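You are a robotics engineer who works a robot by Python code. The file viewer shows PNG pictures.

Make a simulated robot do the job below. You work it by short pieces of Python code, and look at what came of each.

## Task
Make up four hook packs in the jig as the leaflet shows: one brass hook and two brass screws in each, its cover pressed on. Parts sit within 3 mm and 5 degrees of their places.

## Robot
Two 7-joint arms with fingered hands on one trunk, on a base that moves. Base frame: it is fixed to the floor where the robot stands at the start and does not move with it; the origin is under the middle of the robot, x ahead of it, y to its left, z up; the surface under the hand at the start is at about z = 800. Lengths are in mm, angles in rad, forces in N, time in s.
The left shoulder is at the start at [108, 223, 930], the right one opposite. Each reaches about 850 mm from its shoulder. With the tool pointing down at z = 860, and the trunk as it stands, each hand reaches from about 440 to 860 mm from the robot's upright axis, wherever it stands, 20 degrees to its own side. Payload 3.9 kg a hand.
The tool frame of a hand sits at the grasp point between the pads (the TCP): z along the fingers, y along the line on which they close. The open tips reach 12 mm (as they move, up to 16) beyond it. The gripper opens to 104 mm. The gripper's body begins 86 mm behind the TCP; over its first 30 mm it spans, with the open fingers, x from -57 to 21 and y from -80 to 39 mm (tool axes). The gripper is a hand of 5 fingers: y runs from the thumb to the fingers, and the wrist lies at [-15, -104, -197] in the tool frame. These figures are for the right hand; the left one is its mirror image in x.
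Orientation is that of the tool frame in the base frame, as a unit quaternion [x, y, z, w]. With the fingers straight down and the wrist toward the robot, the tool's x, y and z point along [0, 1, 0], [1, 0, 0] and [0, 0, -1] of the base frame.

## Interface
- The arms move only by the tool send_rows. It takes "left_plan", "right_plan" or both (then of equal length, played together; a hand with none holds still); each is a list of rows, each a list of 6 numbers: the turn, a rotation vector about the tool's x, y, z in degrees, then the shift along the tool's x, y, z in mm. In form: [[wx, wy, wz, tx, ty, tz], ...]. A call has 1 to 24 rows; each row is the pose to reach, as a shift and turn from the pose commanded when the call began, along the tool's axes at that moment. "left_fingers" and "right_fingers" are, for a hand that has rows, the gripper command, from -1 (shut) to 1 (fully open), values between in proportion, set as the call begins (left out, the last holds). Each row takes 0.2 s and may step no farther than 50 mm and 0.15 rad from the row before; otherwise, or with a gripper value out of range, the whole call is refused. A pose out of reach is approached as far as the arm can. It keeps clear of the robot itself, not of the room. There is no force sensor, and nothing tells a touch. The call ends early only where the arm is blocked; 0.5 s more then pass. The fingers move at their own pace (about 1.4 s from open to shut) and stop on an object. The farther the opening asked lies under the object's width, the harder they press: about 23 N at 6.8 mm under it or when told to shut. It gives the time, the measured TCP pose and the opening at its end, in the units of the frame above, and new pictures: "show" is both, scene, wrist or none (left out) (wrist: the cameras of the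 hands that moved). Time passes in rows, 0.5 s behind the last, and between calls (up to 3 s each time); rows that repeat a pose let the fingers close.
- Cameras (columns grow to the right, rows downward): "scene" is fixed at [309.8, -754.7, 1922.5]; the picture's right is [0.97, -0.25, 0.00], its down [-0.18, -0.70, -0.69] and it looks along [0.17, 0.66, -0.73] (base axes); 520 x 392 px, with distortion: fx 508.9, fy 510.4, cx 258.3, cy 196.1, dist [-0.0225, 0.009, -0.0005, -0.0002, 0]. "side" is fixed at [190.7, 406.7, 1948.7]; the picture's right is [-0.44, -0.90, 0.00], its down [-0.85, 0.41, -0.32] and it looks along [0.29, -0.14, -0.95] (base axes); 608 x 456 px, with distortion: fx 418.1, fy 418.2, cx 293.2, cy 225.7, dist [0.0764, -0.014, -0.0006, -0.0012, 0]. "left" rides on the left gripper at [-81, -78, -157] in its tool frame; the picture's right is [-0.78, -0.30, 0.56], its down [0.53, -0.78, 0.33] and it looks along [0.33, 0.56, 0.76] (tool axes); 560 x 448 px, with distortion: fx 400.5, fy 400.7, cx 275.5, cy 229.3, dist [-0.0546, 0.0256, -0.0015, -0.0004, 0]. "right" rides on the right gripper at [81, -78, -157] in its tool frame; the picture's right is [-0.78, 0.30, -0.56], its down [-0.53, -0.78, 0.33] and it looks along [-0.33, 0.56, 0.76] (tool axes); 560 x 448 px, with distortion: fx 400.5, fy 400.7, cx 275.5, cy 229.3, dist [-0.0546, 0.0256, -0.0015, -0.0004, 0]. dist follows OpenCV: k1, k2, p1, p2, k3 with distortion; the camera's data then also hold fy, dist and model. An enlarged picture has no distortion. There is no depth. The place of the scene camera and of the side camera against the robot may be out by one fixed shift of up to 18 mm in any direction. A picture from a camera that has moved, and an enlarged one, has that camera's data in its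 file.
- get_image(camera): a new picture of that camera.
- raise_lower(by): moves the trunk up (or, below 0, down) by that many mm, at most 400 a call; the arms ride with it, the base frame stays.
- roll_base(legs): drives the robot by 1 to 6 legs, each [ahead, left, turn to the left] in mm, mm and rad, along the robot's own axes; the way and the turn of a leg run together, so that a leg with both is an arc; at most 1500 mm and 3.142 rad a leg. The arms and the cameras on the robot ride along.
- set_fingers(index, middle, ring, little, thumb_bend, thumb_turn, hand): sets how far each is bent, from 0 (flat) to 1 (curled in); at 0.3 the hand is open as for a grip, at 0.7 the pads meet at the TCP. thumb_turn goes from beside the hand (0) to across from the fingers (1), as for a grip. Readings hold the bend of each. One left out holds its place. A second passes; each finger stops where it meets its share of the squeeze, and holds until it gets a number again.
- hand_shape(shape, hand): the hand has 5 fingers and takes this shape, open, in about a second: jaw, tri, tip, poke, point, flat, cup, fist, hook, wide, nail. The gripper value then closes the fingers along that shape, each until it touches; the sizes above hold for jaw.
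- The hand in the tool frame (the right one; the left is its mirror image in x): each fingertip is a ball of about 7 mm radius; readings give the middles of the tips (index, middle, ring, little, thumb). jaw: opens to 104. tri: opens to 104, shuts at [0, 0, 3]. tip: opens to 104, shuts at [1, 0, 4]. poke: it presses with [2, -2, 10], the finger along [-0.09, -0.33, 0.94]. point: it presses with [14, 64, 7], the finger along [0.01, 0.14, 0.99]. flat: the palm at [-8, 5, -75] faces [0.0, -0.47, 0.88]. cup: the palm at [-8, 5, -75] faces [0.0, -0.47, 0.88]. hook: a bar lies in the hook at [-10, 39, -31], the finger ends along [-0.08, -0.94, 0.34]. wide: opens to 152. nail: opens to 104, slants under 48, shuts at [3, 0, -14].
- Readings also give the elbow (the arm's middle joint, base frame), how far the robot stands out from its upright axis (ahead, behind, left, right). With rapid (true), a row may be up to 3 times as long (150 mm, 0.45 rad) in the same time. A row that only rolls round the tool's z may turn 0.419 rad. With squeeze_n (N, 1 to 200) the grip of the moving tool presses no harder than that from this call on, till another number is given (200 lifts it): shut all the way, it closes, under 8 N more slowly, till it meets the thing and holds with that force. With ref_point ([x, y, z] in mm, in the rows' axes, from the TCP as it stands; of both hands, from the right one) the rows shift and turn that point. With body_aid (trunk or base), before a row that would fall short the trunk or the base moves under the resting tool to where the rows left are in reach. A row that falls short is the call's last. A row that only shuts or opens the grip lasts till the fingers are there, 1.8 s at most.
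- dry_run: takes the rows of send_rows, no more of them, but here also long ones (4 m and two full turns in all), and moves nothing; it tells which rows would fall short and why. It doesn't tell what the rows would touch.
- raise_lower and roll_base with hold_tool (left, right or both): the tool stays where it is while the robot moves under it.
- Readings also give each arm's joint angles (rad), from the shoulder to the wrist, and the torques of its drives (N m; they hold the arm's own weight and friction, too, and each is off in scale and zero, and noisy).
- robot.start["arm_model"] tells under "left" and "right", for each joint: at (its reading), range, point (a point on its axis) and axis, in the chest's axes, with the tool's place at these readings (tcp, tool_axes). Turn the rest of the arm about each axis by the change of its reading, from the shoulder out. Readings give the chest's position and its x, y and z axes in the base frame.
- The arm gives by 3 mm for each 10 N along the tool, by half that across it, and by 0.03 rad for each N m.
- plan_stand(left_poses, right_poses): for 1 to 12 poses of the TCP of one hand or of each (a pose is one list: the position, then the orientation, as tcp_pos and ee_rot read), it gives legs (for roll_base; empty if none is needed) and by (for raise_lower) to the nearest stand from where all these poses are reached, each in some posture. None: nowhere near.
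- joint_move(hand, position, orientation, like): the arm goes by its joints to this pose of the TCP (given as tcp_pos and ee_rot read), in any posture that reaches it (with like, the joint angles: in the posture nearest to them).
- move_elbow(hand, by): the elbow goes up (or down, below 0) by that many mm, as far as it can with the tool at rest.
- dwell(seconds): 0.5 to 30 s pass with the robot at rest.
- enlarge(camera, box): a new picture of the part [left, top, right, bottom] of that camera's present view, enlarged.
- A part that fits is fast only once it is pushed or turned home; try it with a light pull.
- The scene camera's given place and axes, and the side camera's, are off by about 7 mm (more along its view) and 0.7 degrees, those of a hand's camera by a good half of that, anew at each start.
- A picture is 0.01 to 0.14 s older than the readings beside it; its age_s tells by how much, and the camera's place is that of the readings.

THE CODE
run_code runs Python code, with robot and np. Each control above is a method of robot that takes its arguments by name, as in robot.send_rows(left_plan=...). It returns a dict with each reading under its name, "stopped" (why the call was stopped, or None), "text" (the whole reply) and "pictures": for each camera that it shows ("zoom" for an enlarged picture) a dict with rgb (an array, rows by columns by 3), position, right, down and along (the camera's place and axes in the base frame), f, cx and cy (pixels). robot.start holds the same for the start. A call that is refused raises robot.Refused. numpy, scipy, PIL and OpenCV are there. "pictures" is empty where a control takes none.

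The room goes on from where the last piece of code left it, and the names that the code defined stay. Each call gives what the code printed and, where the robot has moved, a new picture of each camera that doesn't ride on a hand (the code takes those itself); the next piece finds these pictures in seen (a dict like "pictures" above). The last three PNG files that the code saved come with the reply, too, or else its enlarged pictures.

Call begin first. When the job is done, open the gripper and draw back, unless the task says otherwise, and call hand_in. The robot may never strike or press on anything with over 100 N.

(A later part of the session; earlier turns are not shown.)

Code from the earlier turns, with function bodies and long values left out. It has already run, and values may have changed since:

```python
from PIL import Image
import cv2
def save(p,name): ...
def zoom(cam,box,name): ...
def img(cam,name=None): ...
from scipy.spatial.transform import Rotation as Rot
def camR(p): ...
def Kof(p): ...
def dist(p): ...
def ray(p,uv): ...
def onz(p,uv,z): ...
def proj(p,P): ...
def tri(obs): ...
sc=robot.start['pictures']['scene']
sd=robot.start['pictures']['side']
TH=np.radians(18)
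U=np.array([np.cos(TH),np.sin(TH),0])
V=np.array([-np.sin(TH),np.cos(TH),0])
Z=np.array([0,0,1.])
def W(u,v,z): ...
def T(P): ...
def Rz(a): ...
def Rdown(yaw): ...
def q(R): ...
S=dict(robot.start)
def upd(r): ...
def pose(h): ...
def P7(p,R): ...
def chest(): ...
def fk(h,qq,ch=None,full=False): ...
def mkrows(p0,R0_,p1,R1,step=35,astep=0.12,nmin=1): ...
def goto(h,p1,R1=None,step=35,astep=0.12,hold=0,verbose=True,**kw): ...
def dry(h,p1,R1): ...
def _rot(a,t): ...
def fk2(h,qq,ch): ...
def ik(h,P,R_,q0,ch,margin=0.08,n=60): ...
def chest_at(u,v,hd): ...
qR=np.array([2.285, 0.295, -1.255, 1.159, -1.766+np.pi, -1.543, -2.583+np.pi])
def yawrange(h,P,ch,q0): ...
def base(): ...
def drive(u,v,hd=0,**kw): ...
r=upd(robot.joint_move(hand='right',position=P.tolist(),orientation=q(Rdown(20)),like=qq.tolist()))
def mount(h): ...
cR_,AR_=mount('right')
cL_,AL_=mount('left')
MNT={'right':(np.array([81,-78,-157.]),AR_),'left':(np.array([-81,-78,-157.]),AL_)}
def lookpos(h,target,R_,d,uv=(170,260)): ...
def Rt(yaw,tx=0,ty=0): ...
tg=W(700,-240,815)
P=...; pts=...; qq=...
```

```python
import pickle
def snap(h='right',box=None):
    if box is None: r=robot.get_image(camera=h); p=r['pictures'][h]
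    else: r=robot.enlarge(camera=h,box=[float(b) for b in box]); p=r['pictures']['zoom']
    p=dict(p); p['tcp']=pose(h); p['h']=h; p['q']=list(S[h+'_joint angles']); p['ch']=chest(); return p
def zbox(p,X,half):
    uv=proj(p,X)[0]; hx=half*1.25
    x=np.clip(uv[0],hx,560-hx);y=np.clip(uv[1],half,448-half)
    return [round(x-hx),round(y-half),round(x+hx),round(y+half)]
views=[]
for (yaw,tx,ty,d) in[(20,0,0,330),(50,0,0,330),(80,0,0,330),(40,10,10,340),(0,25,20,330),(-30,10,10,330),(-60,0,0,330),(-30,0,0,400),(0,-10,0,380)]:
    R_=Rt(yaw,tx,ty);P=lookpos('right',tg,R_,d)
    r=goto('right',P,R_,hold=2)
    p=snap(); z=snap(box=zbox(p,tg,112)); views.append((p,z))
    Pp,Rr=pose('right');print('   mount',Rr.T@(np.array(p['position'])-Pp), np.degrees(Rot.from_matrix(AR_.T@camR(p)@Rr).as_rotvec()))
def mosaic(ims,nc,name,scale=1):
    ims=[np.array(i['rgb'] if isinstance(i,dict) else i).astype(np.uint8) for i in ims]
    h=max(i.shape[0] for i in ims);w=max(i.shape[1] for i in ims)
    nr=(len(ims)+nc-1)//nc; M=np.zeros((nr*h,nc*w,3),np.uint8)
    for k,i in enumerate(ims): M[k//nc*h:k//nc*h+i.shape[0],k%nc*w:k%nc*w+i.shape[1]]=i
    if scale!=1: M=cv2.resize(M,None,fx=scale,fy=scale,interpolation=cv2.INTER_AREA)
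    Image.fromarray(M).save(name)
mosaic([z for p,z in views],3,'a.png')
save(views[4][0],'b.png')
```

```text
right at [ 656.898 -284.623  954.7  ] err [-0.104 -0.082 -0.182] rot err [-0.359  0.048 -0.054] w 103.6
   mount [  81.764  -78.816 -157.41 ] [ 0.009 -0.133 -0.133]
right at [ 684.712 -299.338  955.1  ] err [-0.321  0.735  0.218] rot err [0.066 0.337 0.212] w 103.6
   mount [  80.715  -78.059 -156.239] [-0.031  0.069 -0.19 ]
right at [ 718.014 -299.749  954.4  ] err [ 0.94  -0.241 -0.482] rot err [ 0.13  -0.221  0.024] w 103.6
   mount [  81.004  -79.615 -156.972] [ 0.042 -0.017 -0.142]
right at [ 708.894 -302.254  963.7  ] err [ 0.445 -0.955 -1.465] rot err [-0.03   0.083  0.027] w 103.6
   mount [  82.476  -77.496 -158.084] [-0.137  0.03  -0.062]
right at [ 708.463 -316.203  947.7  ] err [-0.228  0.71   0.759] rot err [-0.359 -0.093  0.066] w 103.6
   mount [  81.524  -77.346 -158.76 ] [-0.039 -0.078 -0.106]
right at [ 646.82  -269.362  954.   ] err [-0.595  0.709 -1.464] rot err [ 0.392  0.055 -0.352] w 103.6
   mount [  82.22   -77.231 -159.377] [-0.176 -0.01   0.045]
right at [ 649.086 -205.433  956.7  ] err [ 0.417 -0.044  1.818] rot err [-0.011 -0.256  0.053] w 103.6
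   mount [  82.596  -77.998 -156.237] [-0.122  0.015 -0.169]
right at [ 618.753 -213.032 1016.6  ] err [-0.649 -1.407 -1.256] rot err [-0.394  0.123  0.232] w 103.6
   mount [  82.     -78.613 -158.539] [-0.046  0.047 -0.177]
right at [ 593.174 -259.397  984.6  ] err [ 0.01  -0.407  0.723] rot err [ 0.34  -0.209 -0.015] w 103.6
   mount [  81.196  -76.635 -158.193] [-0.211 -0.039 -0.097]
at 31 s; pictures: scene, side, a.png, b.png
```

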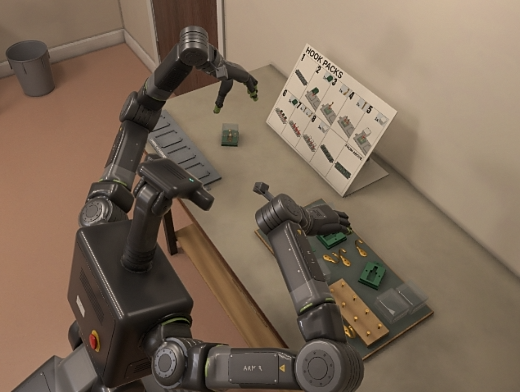

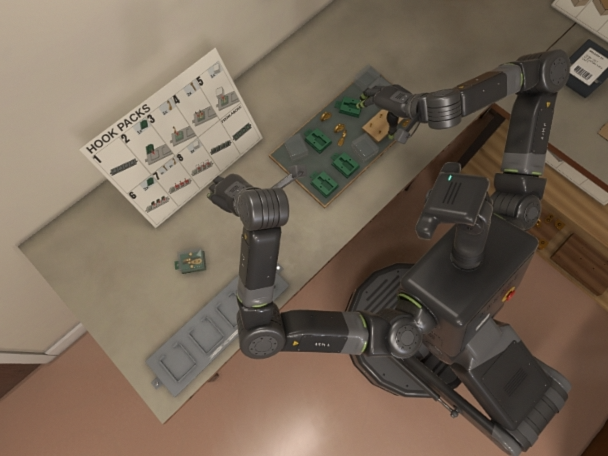

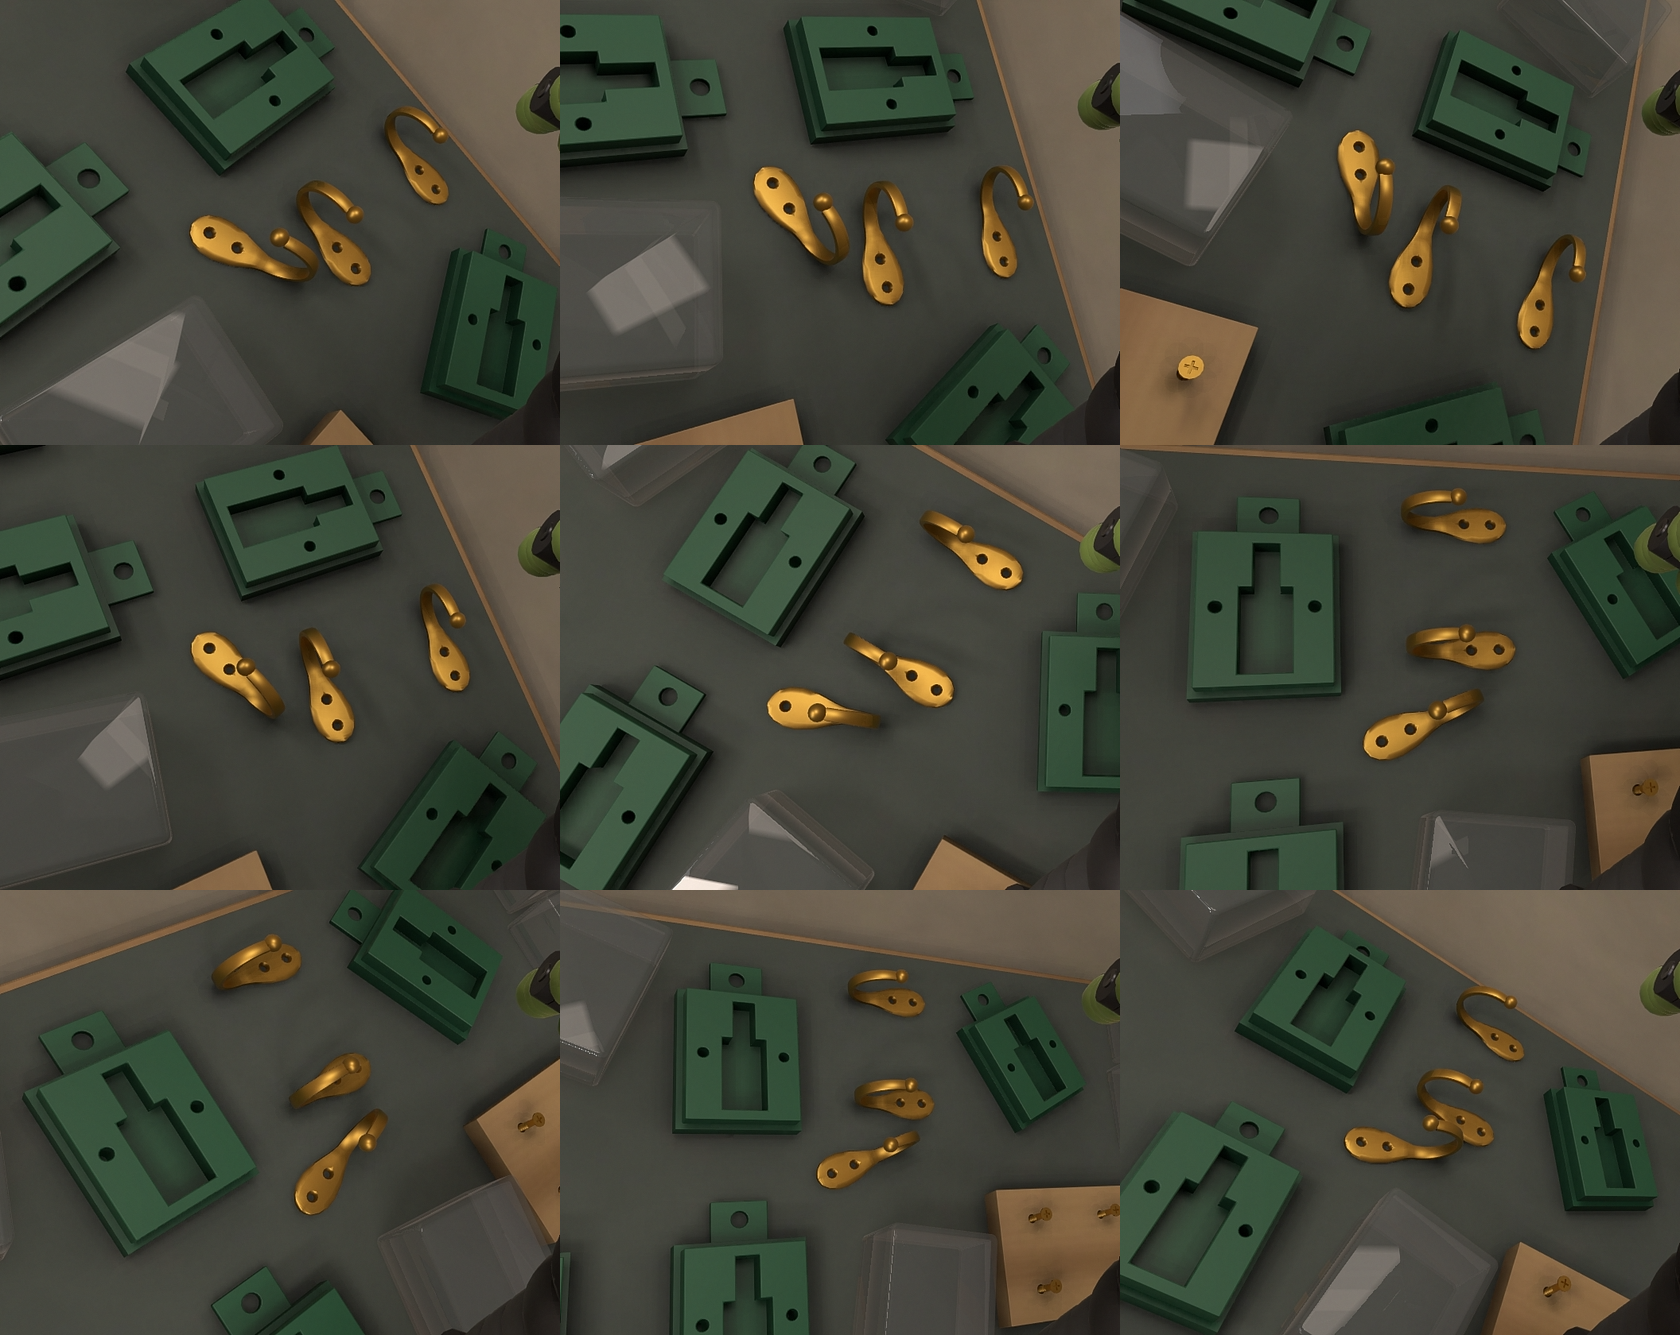

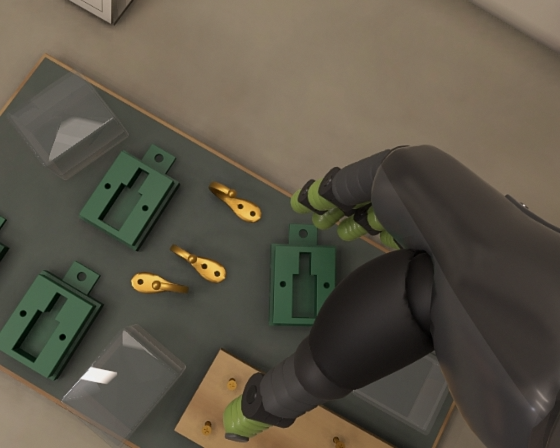

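```python
print(views[0][1]['rgb'].shape,{k:v for k,v in views[0][1].items() if k not in('rgb','tcp','ch')})
A_=[(160,74),(235,117),(68,372),(504,265),(421,114),(445,128),(351,230),(376,245),(226,261)]
B_=[(312,31),(331,103),(23,124),(413,392),(437,236),(443,261),(321,258),(325,287),(212,183)]
X0=[]
for a,b in zip(A_,B_):
    X,e=tri([(views[4][1],a),(views[1][1],b)]);X0.append(X);print(T(X),e)
from scipy import ndimage as ndi
def darkblob(p,uv,rad,search=None,ch=1,frac=0.5,dbg=False):
    g=np.array(p['rgb'])[:,:,ch].astype(float); H,Wd=g.shape
    s=int((search or rad)+rad*1.8+2); x0,y0=int(round(uv[0])),int(round(uv[1]))
    if x0-s<0 or y0-s<0 or x0+s>=Wd or y0+s>=H: return None
    w=g[y0-s:y0+s+1,x0-s:x0+s+1]
    resp=ndi.gaussian_filter(w,rad*1.2)/ (ndi.gaussian_filter(w,rad*0.5)+3)
    yy,xx=np.mgrid[-s:s+1,-s:s+1]; resp[np.hypot(xx,yy)>(search or rad)]=0
    cy,cx=np.unravel_index(resp.argmax(),resp.shape)
    d=np.hypot(xx+s-cx,yy+s-cy); bg=np.median(w[(d>rad*1.3)&(d<rad*1.7)]); lo=np.percentile(w[d<rad*0.7],30)
    if bg-lo<12: return None
    wt=np.clip((bg-w)/(bg-lo),0,1); wt=np.clip((wt-0.25)/0.5,0,1)
    lab,n=ndi.label(wt>0.01); l=lab[cy,cx]
    if l==0: return None
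    m=(lab==l)
    if d[m].max()>rad*1.8: return None
    wt=wt*m
    return np.array([(wt*xx).sum()/wt.sum()+x0,(wt*yy).sum()/wt.sum()+y0]),np.sqrt(wt.sum()/np.pi)
obs=[]
for i,(p,z) in enumerate(views):
    for j,X in enumerate(X0):
        uv=proj(z,X)[0]; dd=np.linalg.norm(X-z['position'])
        b=darkblob(z,uv,z['f']*2.5/dd,search=z['f']*4/dd)
        if b is not None: obs.append((i,j,b[0])); print(i,j,b[0]-uv,round(b[1]*dd/z['f'],2),end=' | ')
    print()
```

```text
(445, 560, 3) {'position': array([ 600.4,  -50.7, 1112.1]), 'right': array([ 0.712, -0.428,  0.557]), 'down': array([-0.284, -0.901, -0.329]), 'along': array([ 0.643,  0.076, -0.762]), 'f': 780.5, 'cx': 486.6, 'cy': 164.6, 'age_s': 0.035, 'h': 'right', 'q': [2.145, 0.761, -1.178, 1.742, 1.445, -1.569, 0.628]}
[ 723.278 -166.89   832.244] [3.545 3.545]
[ 723.865 -200.741  832.452] [3.833 3.833]
[ 611.55  -202.046  830.556] [3.627 3.627]
[ 728.506 -322.446  832.745] [3.045 3.045]
[ 765.491 -261.729  821.33 ] [3.247 3.247]
[ 765.78  -273.193  820.437] [3.321 3.321]
[ 709.667 -262.206  819.698] [3.444 3.444]
[ 709.693 -273.815  817.226] [3.527 3.527]
[ 673.568 -225.606  817.279] [3.805 3.805]
0 0 [-3.693 -2.02 ] 2.39 | 0 1 [-2.918 -0.713] 2.29 | 0 3 [-0.913  2.108] 2.2 | 0 4 [-2.756  0.76 ] 1.99 | 0 5 [-1.39   0.831] 1.96 | 0 6 [-3.395  1.9  ] 2.2 | 0 7 [-0.021  0.627] 2.22 | 0 8 [-3.243 -0.043] 2.46 | 
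1 0 [-2.149 -8.982] 2.19 | 1 1 [-2.315 -8.362] 2.19 | 1 2 [ -3.516 -11.165] 2.87 | 1 3 [-3.298 -8.04 ] 2.33 | 1 4 [-3.073 -7.064] 2.03 | 1 5 [-2.144 -6.992] 2.05 | 1 6 [-4.045 -7.645] 2.27 | 1 7 [-1.118 -8.676] 2.33 | 1 8 [-2.557 -9.867] 2.43 | 
2 4 [-4.988 12.152] 2.19 | 2 6 [-7.901 11.955] 2.38 | 2 8 [ 3.951 10.773] 2.42 | 
3 0 [ 0.007 -6.395] 2.38 | 3 1 [-0.111 -6.043] 2.38 | 3 3 [-1.172 -6.825] 2.42 | 3 4 [-0.866 -5.872] 2.2 | 3 5 [-0.213 -5.791] 2.25 | 3 6 [-1.275 -5.897] 2.43 | 3 7 [ 0.335 -6.648] 2.43 | 3 8 [-0.393 -6.917] 2.51 | 
4 0 [9.294 3.113] 2.6 | 4 1 [9.204 3.276] 2.52 | 4 2 [10.309  2.245] 2.88 | 4 3 [7.33  2.858] 2.41 | 4 4 [7.648 2.758] 2.31 | 4 5 [8.036 2.724] 2.3 | 4 6 [7.88  3.525] 2.4 | 4 7 [8.033 2.913] 2.4 | 4 8 [7.999 3.157] 2.51 | 



8 0 [3.064 2.812] 2.3 | 8 1 [4.392 3.661] 2.21 | 8 2 [4.672 6.111] 2.74 | 8 3 [7.045 4.946] 2.01 | 8 4 [3.703 4.608] 1.82 | 8 5 [5.109 4.297] 1.75 | 8 6 [4.764 5.996] 1.99 | 8 7 [7.843 3.844] 1.93 | 8 8 [5.53  4.624] 2.23 |
at 31 s; pictures: none, as the robot has not moved
```

```python
from scipy.optimize import least_squares
def corr(p,dl,ex=None):
    # true camera = reported camera * delta (rotvec rad, shift mm in camera axes)
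    p2=dict(p); Rc=camR(p).T; u_,s_,vt=np.linalg.svd(Rc); Rc=u_@vt
    pos=np.array(p['position'],float)+Rc@dl[3:6]; Rc=Rc@cv2.Rodrigues(np.array(dl[:3],float))[0]
    if ex is not None: pos=pos+ex[3:6]; Rc=cv2.Rodrigues(np.array(ex[:3],float))[0]@Rc
    p2['position']=pos;p2['right'],p2['down'],p2['along']=Rc.T; return p2
def ba(pics,obs,X0,sp=None,sr=None,d0=np.zeros(6)):
    n=len(X0);m=len(pics)
    def res(x):
        dl=x[:6];X=x[6:6+3*n].reshape(n,3);E=x[6+3*n:].reshape(-1,6) if sp else [None]*m
        out=[]
        for i in range(m):
            o=[(j,uv) for ii,j,uv in obs if ii==i]
            if o: out.append(((proj(corr(pics[i],dl,E[i]),X[[j for j,_ in o]])-np.array([uv for _,uv in o]))/0.4).ravel())
        out.append(dl/np.array([.01,.01,.01,5,5,5]))
        if sp: out.append((E/np.array([sr]*3+[sp]*3)).ravel())
        return np.concatenate(out)
    x0=np.r_[d0,np.ravel(X0),np.zeros(6*m if sp else 0)]
    s=least_squares(res,x0,loss='soft_l1',f_scale=2,x_scale='jac')
    C=np.linalg.pinv(s.jac.T@s.jac)
    return s.x[:6],s.x[6:6+3*n].reshape(n,3),s.x[6+3*n:].reshape(-1,6),s.fun[:2*len(obs)]*0.4,np.sqrt(np.diag(C))[:6]
pics=[z for p,z in views]
obs=[o for o in obs if o[0]!=2]
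dl,X1,E,rs,sd_=ba(pics,obs,X0);print(dl,rs.std())
for rep in range(2):
    obs=[]
    for i,z in enumerate(pics):
        zc=corr(z,dl)
        for j,X in enumerate(X1):
            uv=proj(zc,X)[0]; dd=np.linalg.norm(X-z['position'])
            b=darkblob(z,uv,z['f']*2.5/dd,search=z['f']*3/dd)
            if b is not None: obs.append((i,j,b[0]))
    dl,X1,E,rs,sd_=ba(pics,obs,X1,d0=dl);print(len(obs),np.degrees(dl[:3]),dl[3:],rs.std())
k=0
for i in range(9):
    n=sum(o[0]==i for o in obs);print(i,n,rs.reshape(-1,2)[k:k+n].mean(0),rs.reshape(-1,2)[k:k+n].std(0));k+=n
print(T(X1))
dl,X2,E,rs,sd_=ba(pics,obs,X1,0.5,0.001,d0=dl);print(np.degrees(dl[:3]),dl[3:],rs.std(),sd_);print(E*[57.3,57.3,57.3,1,1,1]);print(T(X2))
```

```text
[-0.012 -0.03   0.006  3.385  0.315 -4.844] 0.4968864894203136
71 [ 0.103 -1.743  0.177] [ 4.503  3.713 -9.432] 0.8180541583085499
71 [ 0.103 -1.743  0.177] [ 4.503  3.713 -9.432] 0.8180754799713408
0 8 [ 0.755 -0.158] [0.253 0.407]
1 9 [ 0.11  -0.375] [0.458 0.328]
2 7 [-0.446 -0.742] [0.472 0.441]
3 8 [0.951 0.539] [0.283 0.184]
4 9 [-0.418  0.349] [0.518 0.668]
5 7 [-0.147  1.115] [0.24  0.453]
6 6 [-0.091 -0.771] [0.329 0.408]
7 8 [-0.182 -1.376] [0.463 0.262]
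8 9 [-0.473  1.412] [0.496 0.282]
[[ 717.133 -160.283  826.668]
 [ 717.901 -196.046  826.364]
 [ 600.619 -198.364  828.362]
 [ 723.035 -323.162  825.052]
 [ 762.121 -259.177  811.017]
 [ 762.357 -271.451  810.89 ]
 [ 702.914 -260.236  811.594]
 [ 703.208 -272.561  811.498]
 [ 664.965 -222.094  812.309]]
[ 0.217 -0.671  0.256] [-3.269  4.728 -3.907] 0.0818461744031074 [0.003 0.003 0.005 1.268 0.935 2.915]
[[-0.013 -0.03   0.008  0.649 -0.102 -0.19 ]
 [ 0.012 -0.01  -0.022  0.082 -0.04   0.42 ]
 [ 0.01   0.011  0.    -0.175  0.085  0.125]
 [-0.015 -0.012 -0.014  0.114 -0.369  0.37 ]
 [-0.001  0.021  0.034 -0.336  0.087 -0.65 ]
 [-0.01   0.015 -0.011 -0.178 -0.149 -0.106]
 [-0.041 -0.03   0.026  0.141 -0.171  0.584]
 [ 0.054 -0.009  0.041  0.264  0.62  -0.222]
 [ 0.011  0.058 -0.038 -0.529  0.107 -0.324]]
[[ 717.272 -162.223  826.828]
 [ 717.735 -197.169  826.836]
 [ 602.979 -198.758  826.797]
 [ 721.948 -321.53   826.872]
 [ 760.5   -259.226  813.17 ]
 [ 760.665 -271.231  813.138]
 [ 702.623 -259.991  813.055]
 [ 702.826 -272.014  813.097]
 [ 665.875 -222.584  813.074]]
at 31 s; pictures: none, as the robot has not moved
```

```python
FX=X2.copy(); DL=dl.copy()
rng=np.random.default_rng(1); cand=[]
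tg=W(705,-235,818)
while len(cand)<60:
    yaw=rng.uniform(-60,80);tx=rng.choice([-25,-15,25,35]);ty=rng.choice([-25,-15,15,28]);d=rng.uniform(300,370)
    R_=Rt(yaw,tx,ty);P=lookpos('right',tg,R_,d,(160,240))
    if P[2]<935 or (P+R_@MNT['right'][0])[2]<990 or T(P)[0]>770: continue
    qq,pts=ik('right',P,R_,np.array([2.3,0.8,-1.1,1.6,1.6,-1.7,0.5]),chest(),margin=0.2)
    if qq is None or pts[3][2]<950 or pts[5][2]<1020: continue
    cand.append((yaw,tx,ty,P,R_,qq))
sel=[];cur=np.array(S['right_joint angles'])
from collections import Counter
cnt=Counter()
for c in cand:
    k=(np.sign(c[1]),np.sign(c[2]))
    if cnt[k]<4: cnt[k]+=1; sel.append(c)
order=[]
while sel:
    i=np.argmin([np.linalg.norm(c[5]-cur) for c in sel]); c=sel.pop(i); order.append(c); cur=c[5]
for c in order:
    print(np.round(c[:3]),end=' ')
    r=goto('right',c[3],c[4],hold=2)
    if r.get('stopped'): break
    p=snap(); z=snap(box=zbox(p,tg,125)); views.append((p,z))
pics=[z for p,z in views]
def detect_all(pics,dl,X1):
    obs=[]
    for i,z in enumerate(pics):
        zc=corr(z,dl)
        for j,X in enumerate(X1):
            uv=proj(zc,X)[0]; dd=np.linalg.norm(X-z['position'])
            b=darkblob(z,uv,z['f']*2.4/dd,search=z['f']*2.5/dd)
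            if b is not None: obs.append((i,j,b[0]))
    return obs
obs=detect_all(pics,DL,FX)
dl,X2,E,rs,sd_=ba(pics,obs,FX,0.5,0.001,d0=DL);print(len(obs),np.degrees(dl[:3]),dl[3:],rs.std(),np.median(abs(rs)),sd_);print((E*[57.3,57.3,57.3,1,1,1]).std(0));print(T(X2))
```

```text
[ -9. -15. -15.] right at [ 607.671 -231.932  937.5  ] err [-0.957 -0.103 -0.751] rot err [ 0.221  0.177 -0.012] w 103.6
[-21. -15. -15.] right at [ 590.746 -189.527  969.1  ] err [0.806 0.333 1.04 ] rot err [-0.167  0.158  0.219] w 103.6
[-54.  25.  15.] right at [ 639.248 -280.045  955.8  ] err [ 0.007  1.066 -0.661] rot err [ 0.035 -0.05  -0.172] w 103.6
[-56.  35.  28.] right at [ 627.879 -319.566  938.1  ] err [-0.556 -0.676  0.137] rot err [ 0.266 -0.059  0.134] w 103.6
[-39.  25.  28.] right at [ 631.667 -322.795  950.   ] err [0.268 0.666 0.541] rot err [-0.344  0.18  -0.182] w 103.6
[-22. -15.  15.] right at [ 571.129 -258.963  939.8  ] err [0.488 0.166 0.522] rot err [ 0.083 -0.253  0.223] w 103.6
[ 12. -15. -25.] right at [ 596.333 -242.233  950.2  ] err [-0.191 -0.959  0.442] rot err [ 0.015  0.323 -0.198] w 103.6
[ 37.  25. -25.] right at [ 689.228 -215.217  971.   ] err [-0.197  0.023 -0.938] rot err [-0.168 -0.074  0.223] w 103.6
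[ 50.  35. -25.] right at [ 693.843 -185.803  993.5  ] err [-0.304  1.207 -0.311] rot err [ 0.023 -0.223 -0.298] w 103.6
[ 65.  35. -15.] right at [ 714.361 -210.029  984.7  ] err [ 0.051 -1.098  0.432] rot err [-0.147 -0.14  -0.001] w 103.6
[ 75.  35. -25.] right at [ 685.325 -201.015  974.4  ] err [-0.113  1.38  -0.617] rot err [0.342 0.189 0.315] w 103.6
[11. 25. 15.] right at [ 721.13  -318.637  976.5  ] err [ 0.776 -1.811 -0.307] rot err [-0.218  0.033 -0.301] w 103.6
[ 56. -15. -25.] right at [ 620.606 -319.621  960.3  ] err [-0.815 -0.26   1.626] rot err [ 0.083 -0.021  0.087] w 103.6
180 [ 0.024 -0.568  0.383] [-2.618  3.225 -8.023] 0.12132140098153915 0.06468875954476516 [0.001 0.001 0.002 0.699 0.384 2.282]
[0.023 0.025 0.027 0.474 0.345 0.324]
[[ 717.577 -161.808  828.306]
 [ 717.917 -197.018  828.329]
 [ 602.24  -198.14   828.342]
 [ 721.742 -322.394  828.344]
 [ 760.816 -259.713  814.497]
 [ 760.968 -271.803  814.432]
 [ 702.468 -260.253  814.433]
 [ 702.625 -272.384  814.419]
 [ 665.53  -222.429  814.435]]
at 57 s; pictures: scene, side, 096_zoom.png, 099_zoom.png, 102_zoom.png
```

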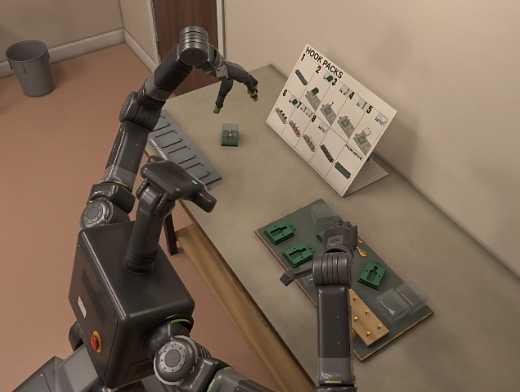

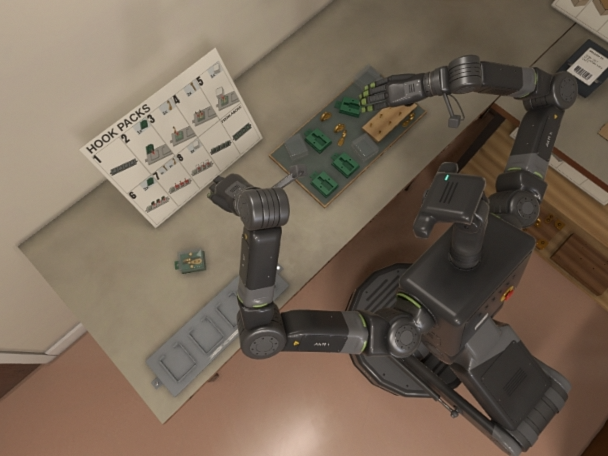

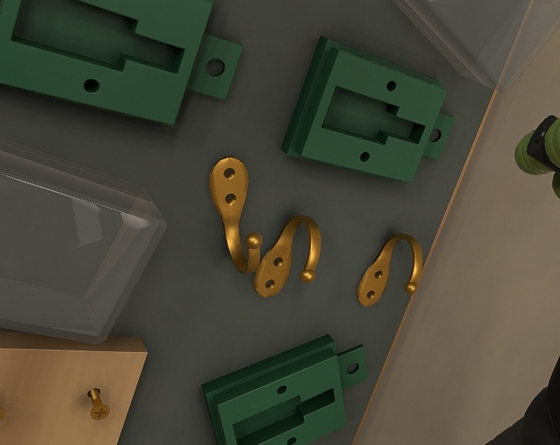

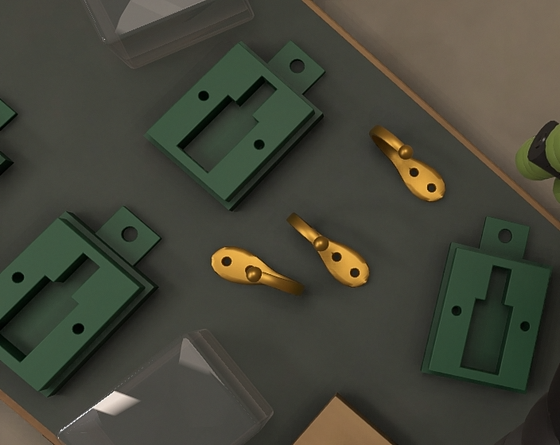

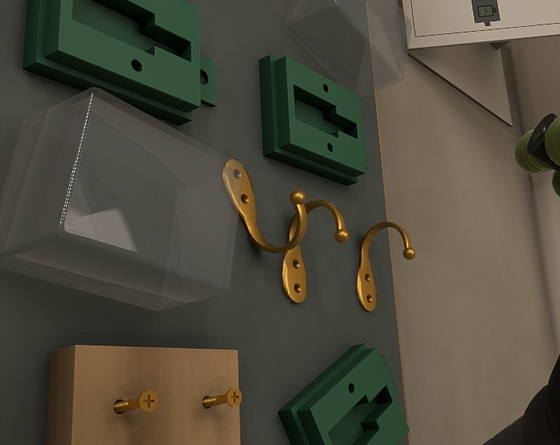

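```python
FX=X2.copy(); DL=dl.copy()
for (yaw,tx,ty,d,uv) in[(30,0,0,520,(160,240)),(10,10,0,560,(100,300)),(0,0,0,540,(250,100)),(-20,10,0,520,(100,120)),(0,20,10,540,(160,240)),
     (0,20,10,285,(160,240)),(0,5,0,280,(130,240)),(30,5,0,280,(130,240)),(30,0,-10,270,(130,240)),(-30,10,0,280,(130,240)),(0,10,-10,270,(130,200))]:
    R_=Rt(yaw,tx,ty);P=lookpos('right',tg,R_,d,uv)
    qq,pts=ik('right',P,R_,np.array(S['right_joint angles']),chest(),margin=0.1)
    if qq is None or P[2]<900 or T(P)[0]<400: print('skip',yaw,tx,ty,d,T(P));continue
    r=goto('right',P,R_,hold=2)
    if r.get('stopped'): break
    p=snap(); z=snap(box=zbox(p,tg,min(170,125*340/d))); views.append((p,z))
pics=[z for p,z in views]
obs=detect_all(pics,DL,FX)
dl,X2,E,rs,sd_=ba(pics,obs,FX,0.45,0.0007,d0=DL);print(len(obs),np.degrees(dl[:3]),dl[3:],rs.std(),np.median(abs(rs)),sd_);print((E*[57.3,57.3,57.3,1,1,1]).std(0));print(T(X2))
save(views[-1][0],'a.png')
```

```text
right at [ 587.282 -324.776 1124.4  ] err [ 0.129  0.82  -1.178] rot err [-0.173  0.189 -0.091] w 103.6
skip 10 10 0 560 [ 709.584 -271.581 1205.717]
skip 0 0 0 540 [ 378.374 -259.681 1014.148]
skip -20 10 0 520 [ 495.306 -320.543 1116.862]
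skip 0 20 10 540 [ 669.695 -314.282 1168.744]
right at [ 695.342 -299.953  917.3  ] err [-0.28   0.274  1.843] rot err [-0.034 -0.149 -0.026] w 103.6
right at [ 680.596 -298.737  917.5  ] err [ 1.703  0.171 -1.844] rot err [ 0.257 -0.116  0.476] w 103.6
right at [ 713.711 -303.609  920.2  ] err [-0.633 -0.209  0.856] rot err [ 0.01   0.137 -0.607] w 103.6
right at [ 701.    -291.277  917.1  ] err [-1.311  0.687 -0.294] rot err [ 0.049 -0.208  0.271] w 103.6
right at [ 659.339 -281.316  921.7  ] err [1.167 0.443 0.467] rot err [-0.201  0.299  0.043] w 103.6
right at [ 670.363 -296.253  918.4  ] err [0.777 0.379 0.068] rot err [-0.262 -0.201  0.052] w 103.6
233 [ 0.028 -0.541  0.346] [-3.454  3.351 -5.627] 0.12624254076223707 0.06752023841167443 [0.001 0.001 0.002 0.391 0.329 0.858]
[0.017 0.018 0.017 0.567 0.44  0.367]
[[ 717.587 -162.327  828.157]
 [ 717.944 -197.303  828.202]
 [ 603.042 -198.464  828.223]
 [ 721.79  -321.821  828.302]
 [ 760.572 -259.567  814.524]
 [ 760.725 -271.574  814.471]
 [ 702.622 -260.122  814.448]
 [ 702.781 -272.179  814.452]
 [ 665.929 -222.583  814.421]]
at 69 s; pictures: scene, side, a.png
```

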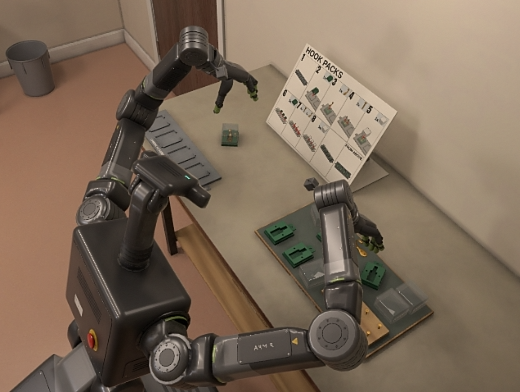

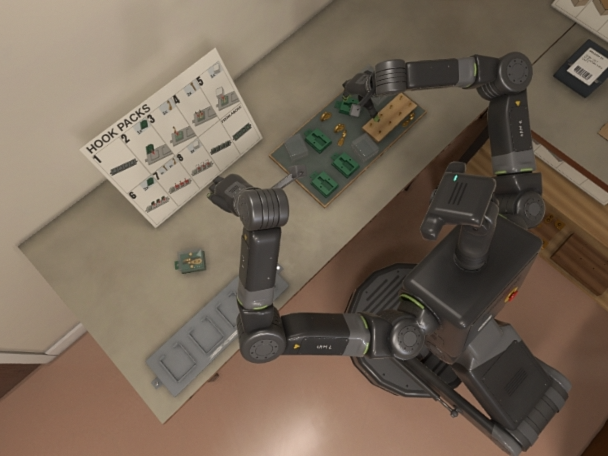

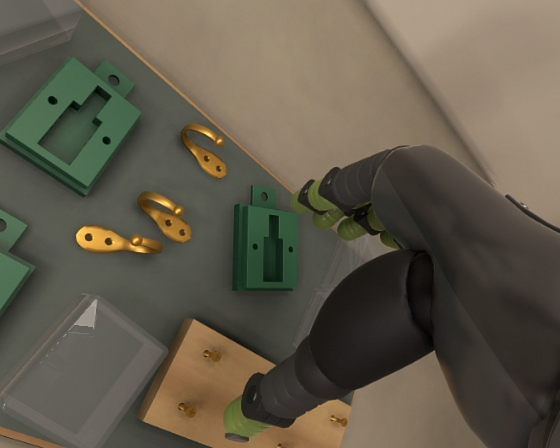

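```python
FX=X2.copy(); DL=dl.copy(); EV=E.copy()
cs=[];Rs=[]
for p,z in views:
    Pp,Rr=p['tcp']; cs.append(Rr.T@(p['position']-Pp)); Rs.append(camR(p)@Rr)
cs=np.array(cs);print(cs.mean(0),cs.std(0))
Am=Rot.from_matrix(Rs).mean().as_matrix();print(np.round(Am,4),np.degrees(Rot.from_matrix([Am.T@r for r in Rs]).as_rotvec()).std(0))
MNT['right']=(cs.mean(0),Am)
# is the TCP reading independent of camera reading?
ee=[]
for (p,z),e in zip(views,EV):
    Rt_=camR(p).T@Am; Ptrue=p['position']+e[3:]-Rt_@cs.mean(0); ee.append(np.r_[p['tcp'][0]-Ptrue,-e[3:]])
ee=np.array(ee);print(ee.std(0),[np.corrcoef(ee[:,i],ee[:,i+3])[0,1] for i in range(3)])
CV=[corr(z,DL,e) for (p,z),e in zip(views,EV)]
CF=[corr(p,DL,e) for (p,z),e in zip(views,EV)]
def rect(p,O,ex,ey,xr,yr,s=6,grid=5,gain=1.5):
    xs=np.arange(xr[0],xr[1],1/s)+0.0; ys=np.arange(yr[1],yr[0],-1/s)
    XX,YY=np.meshgrid(xs,ys); P=O+XX[...,None]*ex+YY[...,None]*ey
    c=(P.reshape(-1,3)-np.array(p['position']))@camR(p).T; x=c[:,0]/c[:,2];y=c[:,1]/c[:,2]
    k=dist(p);r2=x*x+y*y;f=1+k[0]*r2+k[1]*r2*r2
    xd=x*f+2*k[2]*x*y+k[3]*(r2+2*x*x); yd=y*f+k[2]*(r2+2*y*y)+2*k[3]*x*y
    mx=(xd*p['f']+p['cx']).reshape(XX.shape).astype(np.float32);my=(yd*p.get('fy',p['f'])+p['cy']).reshape(XX.shape).astype(np.float32)
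    im=cv2.remap(np.array(p['rgb']).astype(np.uint8),mx,my,cv2.INTER_CUBIC)
    im=np.clip(im.astype(float)*gain,0,255).astype(np.uint8)
    if grid:
        for gx in np.arange(np.ceil(xr[0]/grid)*grid,xr[1],grid):
            for gy in np.arange(np.ceil(yr[0]/grid)*grid,yr[1],grid):
                px,py=int(round((gx-xr[0])*s)),int(round((yr[1]-gy)*s))
                cv2.circle(im,(px,py),1 if (gx%(2*grid) or gy%(2*grid)) else 2,(255,0,0) if (gx==0 or gy==0) else (255,255,0),-1)
        for gx in np.arange(np.ceil(xr[0]/(2*grid))*2*grid,xr[1],2*grid): cv2.putText(im,'%d'%gx,(int((gx-xr[0])*s)-8,im.shape[0]-4),0,0.35,(255,255,255),1)
        for gy in np.arange(np.ceil(yr[0]/(2*grid))*2*grid,yr[1],2*grid): cv2.putText(im,'%d'%gy,(2,int((yr[1]-gy)*s)+4),0,0.35,(255,255,255),1)
    return im
O=(FX[0]+FX[1])/2; ex=FX[1]-FX[0];ex[2]=0;ex/=np.linalg.norm(ex); ey=np.cross(Z,ex)
mosaic([rect(CV[i],O,ex,ey,(-40,40),(-45,55),7) for i in(4,5,7)],3,'a.png')
```

```text
[  81.233  -77.632 -157.734] [1.007 1.045 0.963]
[[-0.776  0.296 -0.557]
 [-0.535 -0.777  0.333]
 [-0.334  0.556  0.761]] [0.076 0.088 0.071]
[0.623 0.658 0.752 0.567 0.44  0.367] [np.float64(-0.5008408523501819), np.float64(-0.12441849474047854), np.float64(-0.2926268566631574)]
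at 69 s; pictures: a.png
```

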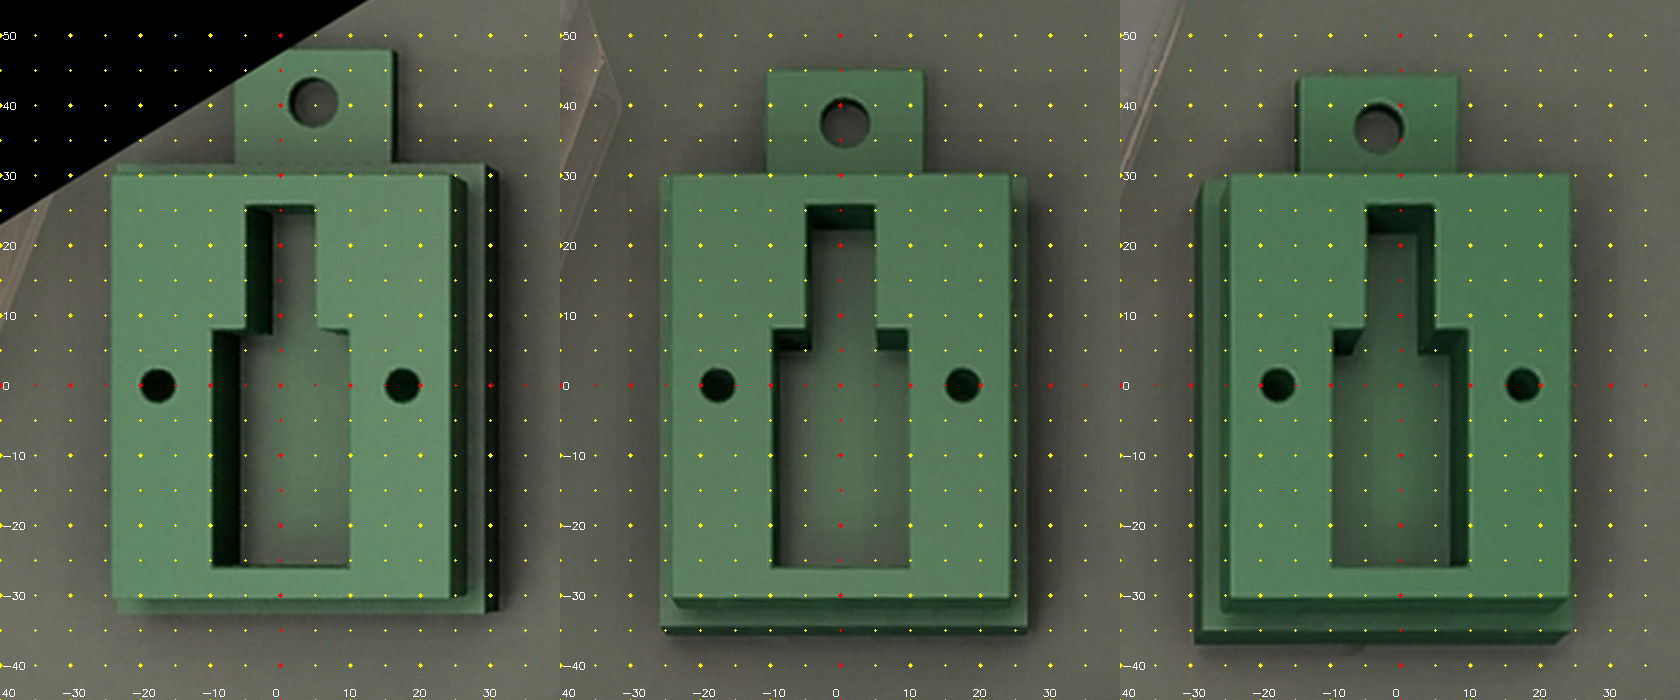

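```python
def fproj(p,P):
    c=(np.atleast_2d(P)-np.array(p['position']))@camR(p).T; x=c[:,0]/c[:,2];y=c[:,1]/c[:,2]
    k=dist(p);r2=x*x+y*y;f=1+k[0]*r2+k[1]*r2*r2
    return np.stack([(x*f+2*k[2]*x*y+k[3]*(r2+2*x*x))*p['f']+p['cx'],(y*f+k[2]*(r2+2*y*y)+2*k[3]*x*y)*p.get('fy',p['f'])+p['cy']],1)
def poly(pts,z,close=True):
    P=[np.array([x,y,z],float) for x,y in pts]; return [(P[i],P[(i+1)%len(P)]) for i in range(len(P) if close else len(P)-1)]
def rectp(a,b): return [(-a,-b),(a,-b),(a,b),(-a,b)]
def circ(cx,cy,r,z,n=12): return poly([(cx+r*np.cos(t)/np.cos(np.pi/n)**.5,cy+r*np.sin(t)/np.cos(np.pi/n)**.5) for t in np.arange(n)*2*np.pi/n],z)
def sample(segs,ns=None,sp=2.0):
    if ns is None: ns=[max(1,int(np.linalg.norm(b-a)/sp)) for a,b in segs]
    P=[];D=[]
    for (a,b),n in zip(segs,ns):
        t=((np.arange(n)+1)/(n+1))[:,None];P.append(a+(b-a)*t);D.append(np.tile((b-a)/np.linalg.norm(b-a),(n,1)))
    return np.vstack(P),np.vstack(D),ns
def occl(C,P,boxes):
    vis=np.ones(len(P),bool); d=P-C; L=np.linalg.norm(d,axis=1); d=d/L[:,None]; d[abs(d)<1e-9]=1e-9
    for lo,hi in boxes:
        t1=(np.array(lo)+0.05-C)/d;t2=(np.array(hi)-0.05-C)/d
        tn=np.minimum(t1,t2).max(1);tf=np.maximum(t1,t2).min(1)
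        vis&=~((tn<tf)&(tn<L-0.3))
    return vis
def gimg(p):
    if '_g' not in p:
        a=np.array(p['rgb']).astype(np.float32); p['_g']=cv2.GaussianBlur(np.sqrt(a+4)*16,(0,0),0.8)
    return p['_g']
def edgesearch(p,uv,nn,k,thr=2.0):
    g=gimg(p); s=np.arange(-k-1,k+1.01,0.5); tt=np.stack([-nn[:,1],nn[:,0]],1); acc=0
    for o in(-1,0,1):
        X=uv[:,None,:]+s[None,:,None]*nn[:,None,:]+o*tt[:,None,:]
        acc=acc+cv2.remap(g,X[...,0].astype(np.float32),X[...,1].astype(np.float32),cv2.INTER_LINEAR,borderMode=cv2.BORDER_REPLICATE)/3
    gr=np.linalg.norm(acc[:,2:]-acc[:,:-2],axis=2)/np.sqrt(3); s=s[1:-1]
    pk=np.zeros_like(gr,bool);pk[:,1:-1]=(gr[:,1:-1]>=gr[:,:-2])&(gr[:,1:-1]>=gr[:,2:])
    sc_=np.where(pk,np.minimum(gr,25)*np.exp(-(s/k)**2*0.8),0); i=sc_.argmax(1); ar=np.arange(len(uv)); i=np.clip(i,1,len(s)-2)
    a,b,c=gr[ar,i-1],gr[ar,i],gr[ar,i+1]; off=s[i]+0.5*np.clip(0.5*(a-c)/(a-2*b+c-1e-9),-1,1)
    return off,(b>thr)&(sc_.max(1)>0),b
def fitmodel(cams,model,x0,free,ks=(3,2,1,0.7),prior=None,sp=2.0,thr=2.0,mask=None,verbose=True):
    # model(x)->(segs,boxes,R,t) ; x dict; ks search range in mm
    x=dict(x0)
    for kmm in ks:
        segs,boxes,R_,t=model(x); P,D,ns=sample(segs,sp=sp); M=[]
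        for p in cams:
            C=R_.T@(np.array(p['position'])-t); vis=occl(C,P,boxes)
            Pw=P@R_.T+t; uv=fproj(p,Pw); d2=fproj(p,Pw+D@R_.T*0.5)-uv; ln=np.linalg.norm(d2,axis=1); nn=np.stack([-d2[:,1],d2[:,0]],1)/(ln[:,None]+1e-9)
            H,Wd=p['rgb'].shape[:2]; pxmm=p['f']/np.linalg.norm(C)
            vis&=(uv[:,0]>3)&(uv[:,0]<Wd-4)&(uv[:,1]>3)&(uv[:,1]<H-4)&(ln>0.1*pxmm)
            if mask is not None: vis&=mask(p,uv,Pw)
            idx=np.where(vis)[0]
            if len(idx)==0: continue
            off,ok,st=edgesearch(p,uv[idx],nn[idx],max(2,np.ceil(kmm*pxmm)),thr); idx=idx[ok]
            M.append((p,idx,uv[idx]+nn[idx]*off[ok,None],nn[idx],pxmm,np.sqrt(np.minimum(st[ok]/8,1))))
        def res(v):
            xx=dict(x);xx.update(zip(free,v)); segs,_,R_,t=model(xx); Pw=sample(segs,ns)[0]@R_.T+t
            out=[((fproj(p,Pw[idx])-m)*nn).sum(1)/pxmm*w for p,idx,m,nn,pxmm,w in M]
            if prior: out.append(np.array([(xx[k]-x0[k])/s*0.2 for k,s in prior.items() if k in free]))
            return np.concatenate(out)
        s=least_squares(res,[x[k] for k in free],loss='cauchy',f_scale=max(0.12,kmm*0.25))
        x.update(zip(free,map(float,s.x)))
    if verbose: print('fit n',len(s.fun),'inl',int((abs(s.fun)<0.25).sum()),'med %.3f'%np.median(abs(s.fun)),{k:round(x[k],2) for k in free})
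    return x
def draw(p,items,gain=1.4,sc=1):
    im=np.clip(np.array(p['rgb'])*gain,0,255).astype(np.uint8).copy()
    if sc!=1: im=cv2.resize(im,None,fx=sc,fy=sc,interpolation=cv2.INTER_CUBIC)
    for it in items:
        if isinstance(it,tuple):
            segs,boxes,R_,t=it; P,D,ns=sample(segs,sp=1.0); vis=occl(R_.T@(np.array(p['position'])-t),P,boxes); uv=fproj(p,P[vis]@R_.T+t); rr=0;col=(255,0,255)
        else: uv=fproj(p,np.atleast_2d(it)); rr=2;col=(0,255,255)
        for a in (uv+0.5)*sc-0.5:
            if abs(a).max()<1e4: cv2.circle(im,(int(round(a[0])),int(round(a[1]))),rr,col,-1)
    return im
# object frame: y = long axis (tab side), x to the right; yaw = heading of y in table frame
def opose(x):
    R_=Rz(x['yaw']+18-90)@Rot.from_euler('xy',[x.get('rx',0),x.get('ry',0)],degrees=True).as_matrix(); return R_,W(x['u'],x['v'],x['z'])
BD=dict(a=24.2,b=30.2,A=27,B=33,h1=8,H=16,rd=12,tw=11.5,tl=50,th=3)
def base_model(x):
    d=dict(BD);d.update(x); a,b,A,B,h1,H,rd=[d[k] for k in('a','b','A','B','h1','H','rd')]
    rec=[(-10,-26),(10,-26),(10,8),(5,8),(5,26),(-5,26),(-5,8),(-10,8)]
    segs=poly(rectp(a,b),0)+poly(rec,0)+circ(17.5,0,2.45,0)+circ(-17.5,0,2.45,0)
    if not d.get('toponly'):
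        segs+=poly(rectp(A,B),-h1)+poly(rectp(a,b),-h1)+poly(rectp(A,B),-H)+poly(rec,-rd)+poly([(d['tw'],B),(d['tw'],d['tl']),(-d['tw'],d['tl']),(-d['tw'],B)],-H+d['th'],False)
    boxes=[((-A,-B,-H),(A,B,-rd)),((-A,-B,-H),(-10,B,-h1)),((10,-B,-H),(A,B,-h1)),((-A,-B,-H),(A,-26,-h1)),((-A,26,-H),(A,B,-h1)),((-a,-b,-H),(-10,b,0)),((10,-b,-H),(a,b,0)),((-a,-b,-H),(a,-26,0)),((-a,26,-H),(a,b,0)),((-a,8,-H),(-5,b,0)),((5,8,-H),(a,b,0)),((-d['tw'],0,-H),(d['tw'],d['tl'],-H+d['th']))]
    return (segs,boxes)+opose(d)
t_=T(O);x0=dict(BD,u=t_[0],v=t_[1],z=828.2,yaw=np.degrees(np.arctan2(T(ey)[1],T(ey)[0])))
xb=fitmodel(CV,base_model,x0,list(x0),ks=(2,1.5,1,0.7))
mosaic([draw(CV[i],[base_model(xb)]) for i in(0,1,4,6,21,19)],3,'a.png')
```

```text
fit n 12548 inl 10604 med 0.090 {'a': 24.28, 'b': 30.3, 'A': 26.92, 'B': 32.85, 'h1': 8.05, 'H': 15.7, 'rd': 10.38, 'tw': 11.62, 'tl': 50.72, 'th': 2.79, 'u': 717.75, 'v': -179.88, 'z': 828.07, 'yaw': 0.62}
at 69 s; pictures: a.png
```

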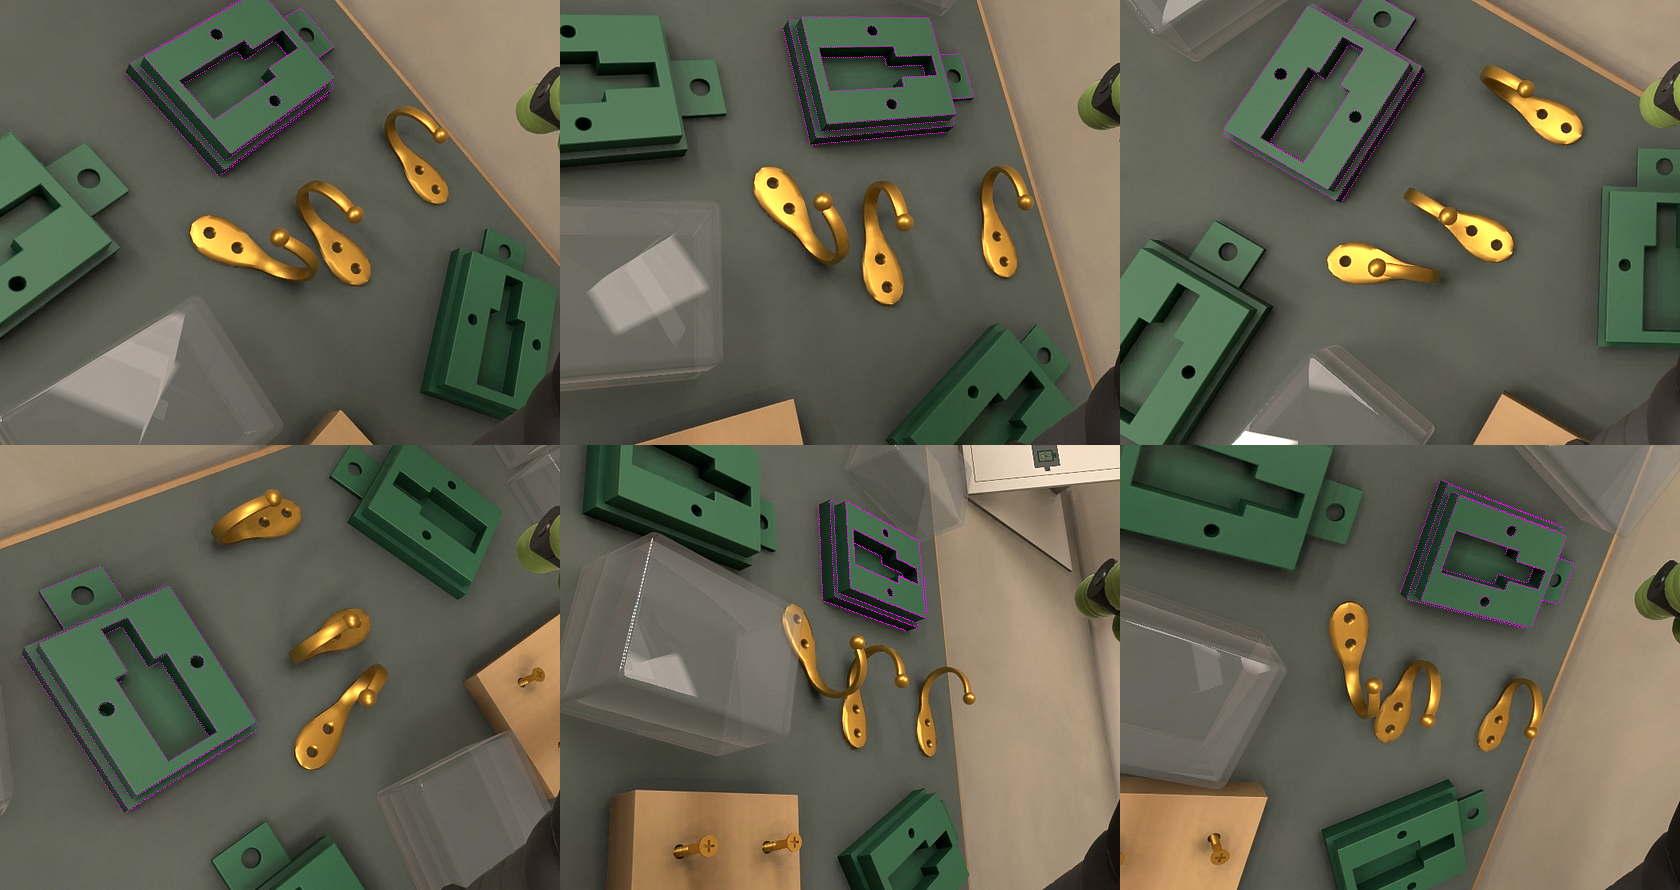

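```python
BD.update(a=24.3,b=30.3,A=27,B=33,h1=8,H=16,rd=10.4,tw=11.6,tl=50.8,th=3)
O=(FX[6]+FX[7])/2; ey=FX[6]-FX[7];ey[2]=0;ey/=np.linalg.norm(ey); ex=np.cross(ey,Z); O[2]=812
sc_=[abs((O-c['position'])@ex)/np.linalg.norm(O-c['position']) for c in CV]; print(np.argsort(sc_)[::-1][:6],np.sort(sc_)[::-1][:6])
ims=[rect(CV[i],O,ey,Z,(-20,45),(-5,45),8) for i in np.argsort(sc_)[::-1][:3]]
ims+=[rect(CV[i],O+Z*2.2,ey,-ex,(-20,45),(-25,25),8) for i in(4,3,2)]
mosaic(ims,3,'a.png')
def ortho(p,z,ur,vr,s=3,grid=10,gain=1.5): # picture: right=-v, up=u
    return rect(p,Z*z,-V,U,(-vr[1],-vr[0]),ur,s,grid,gain)
mosaic([ortho(CF[22],828,(520,820),(-520,-30))],1,'b.png')
```

```text
[21 15 14  9  8 10] [0.729 0.698 0.614 0.562 0.555 0.464]
at 69 s; pictures: a.png, b.png
```

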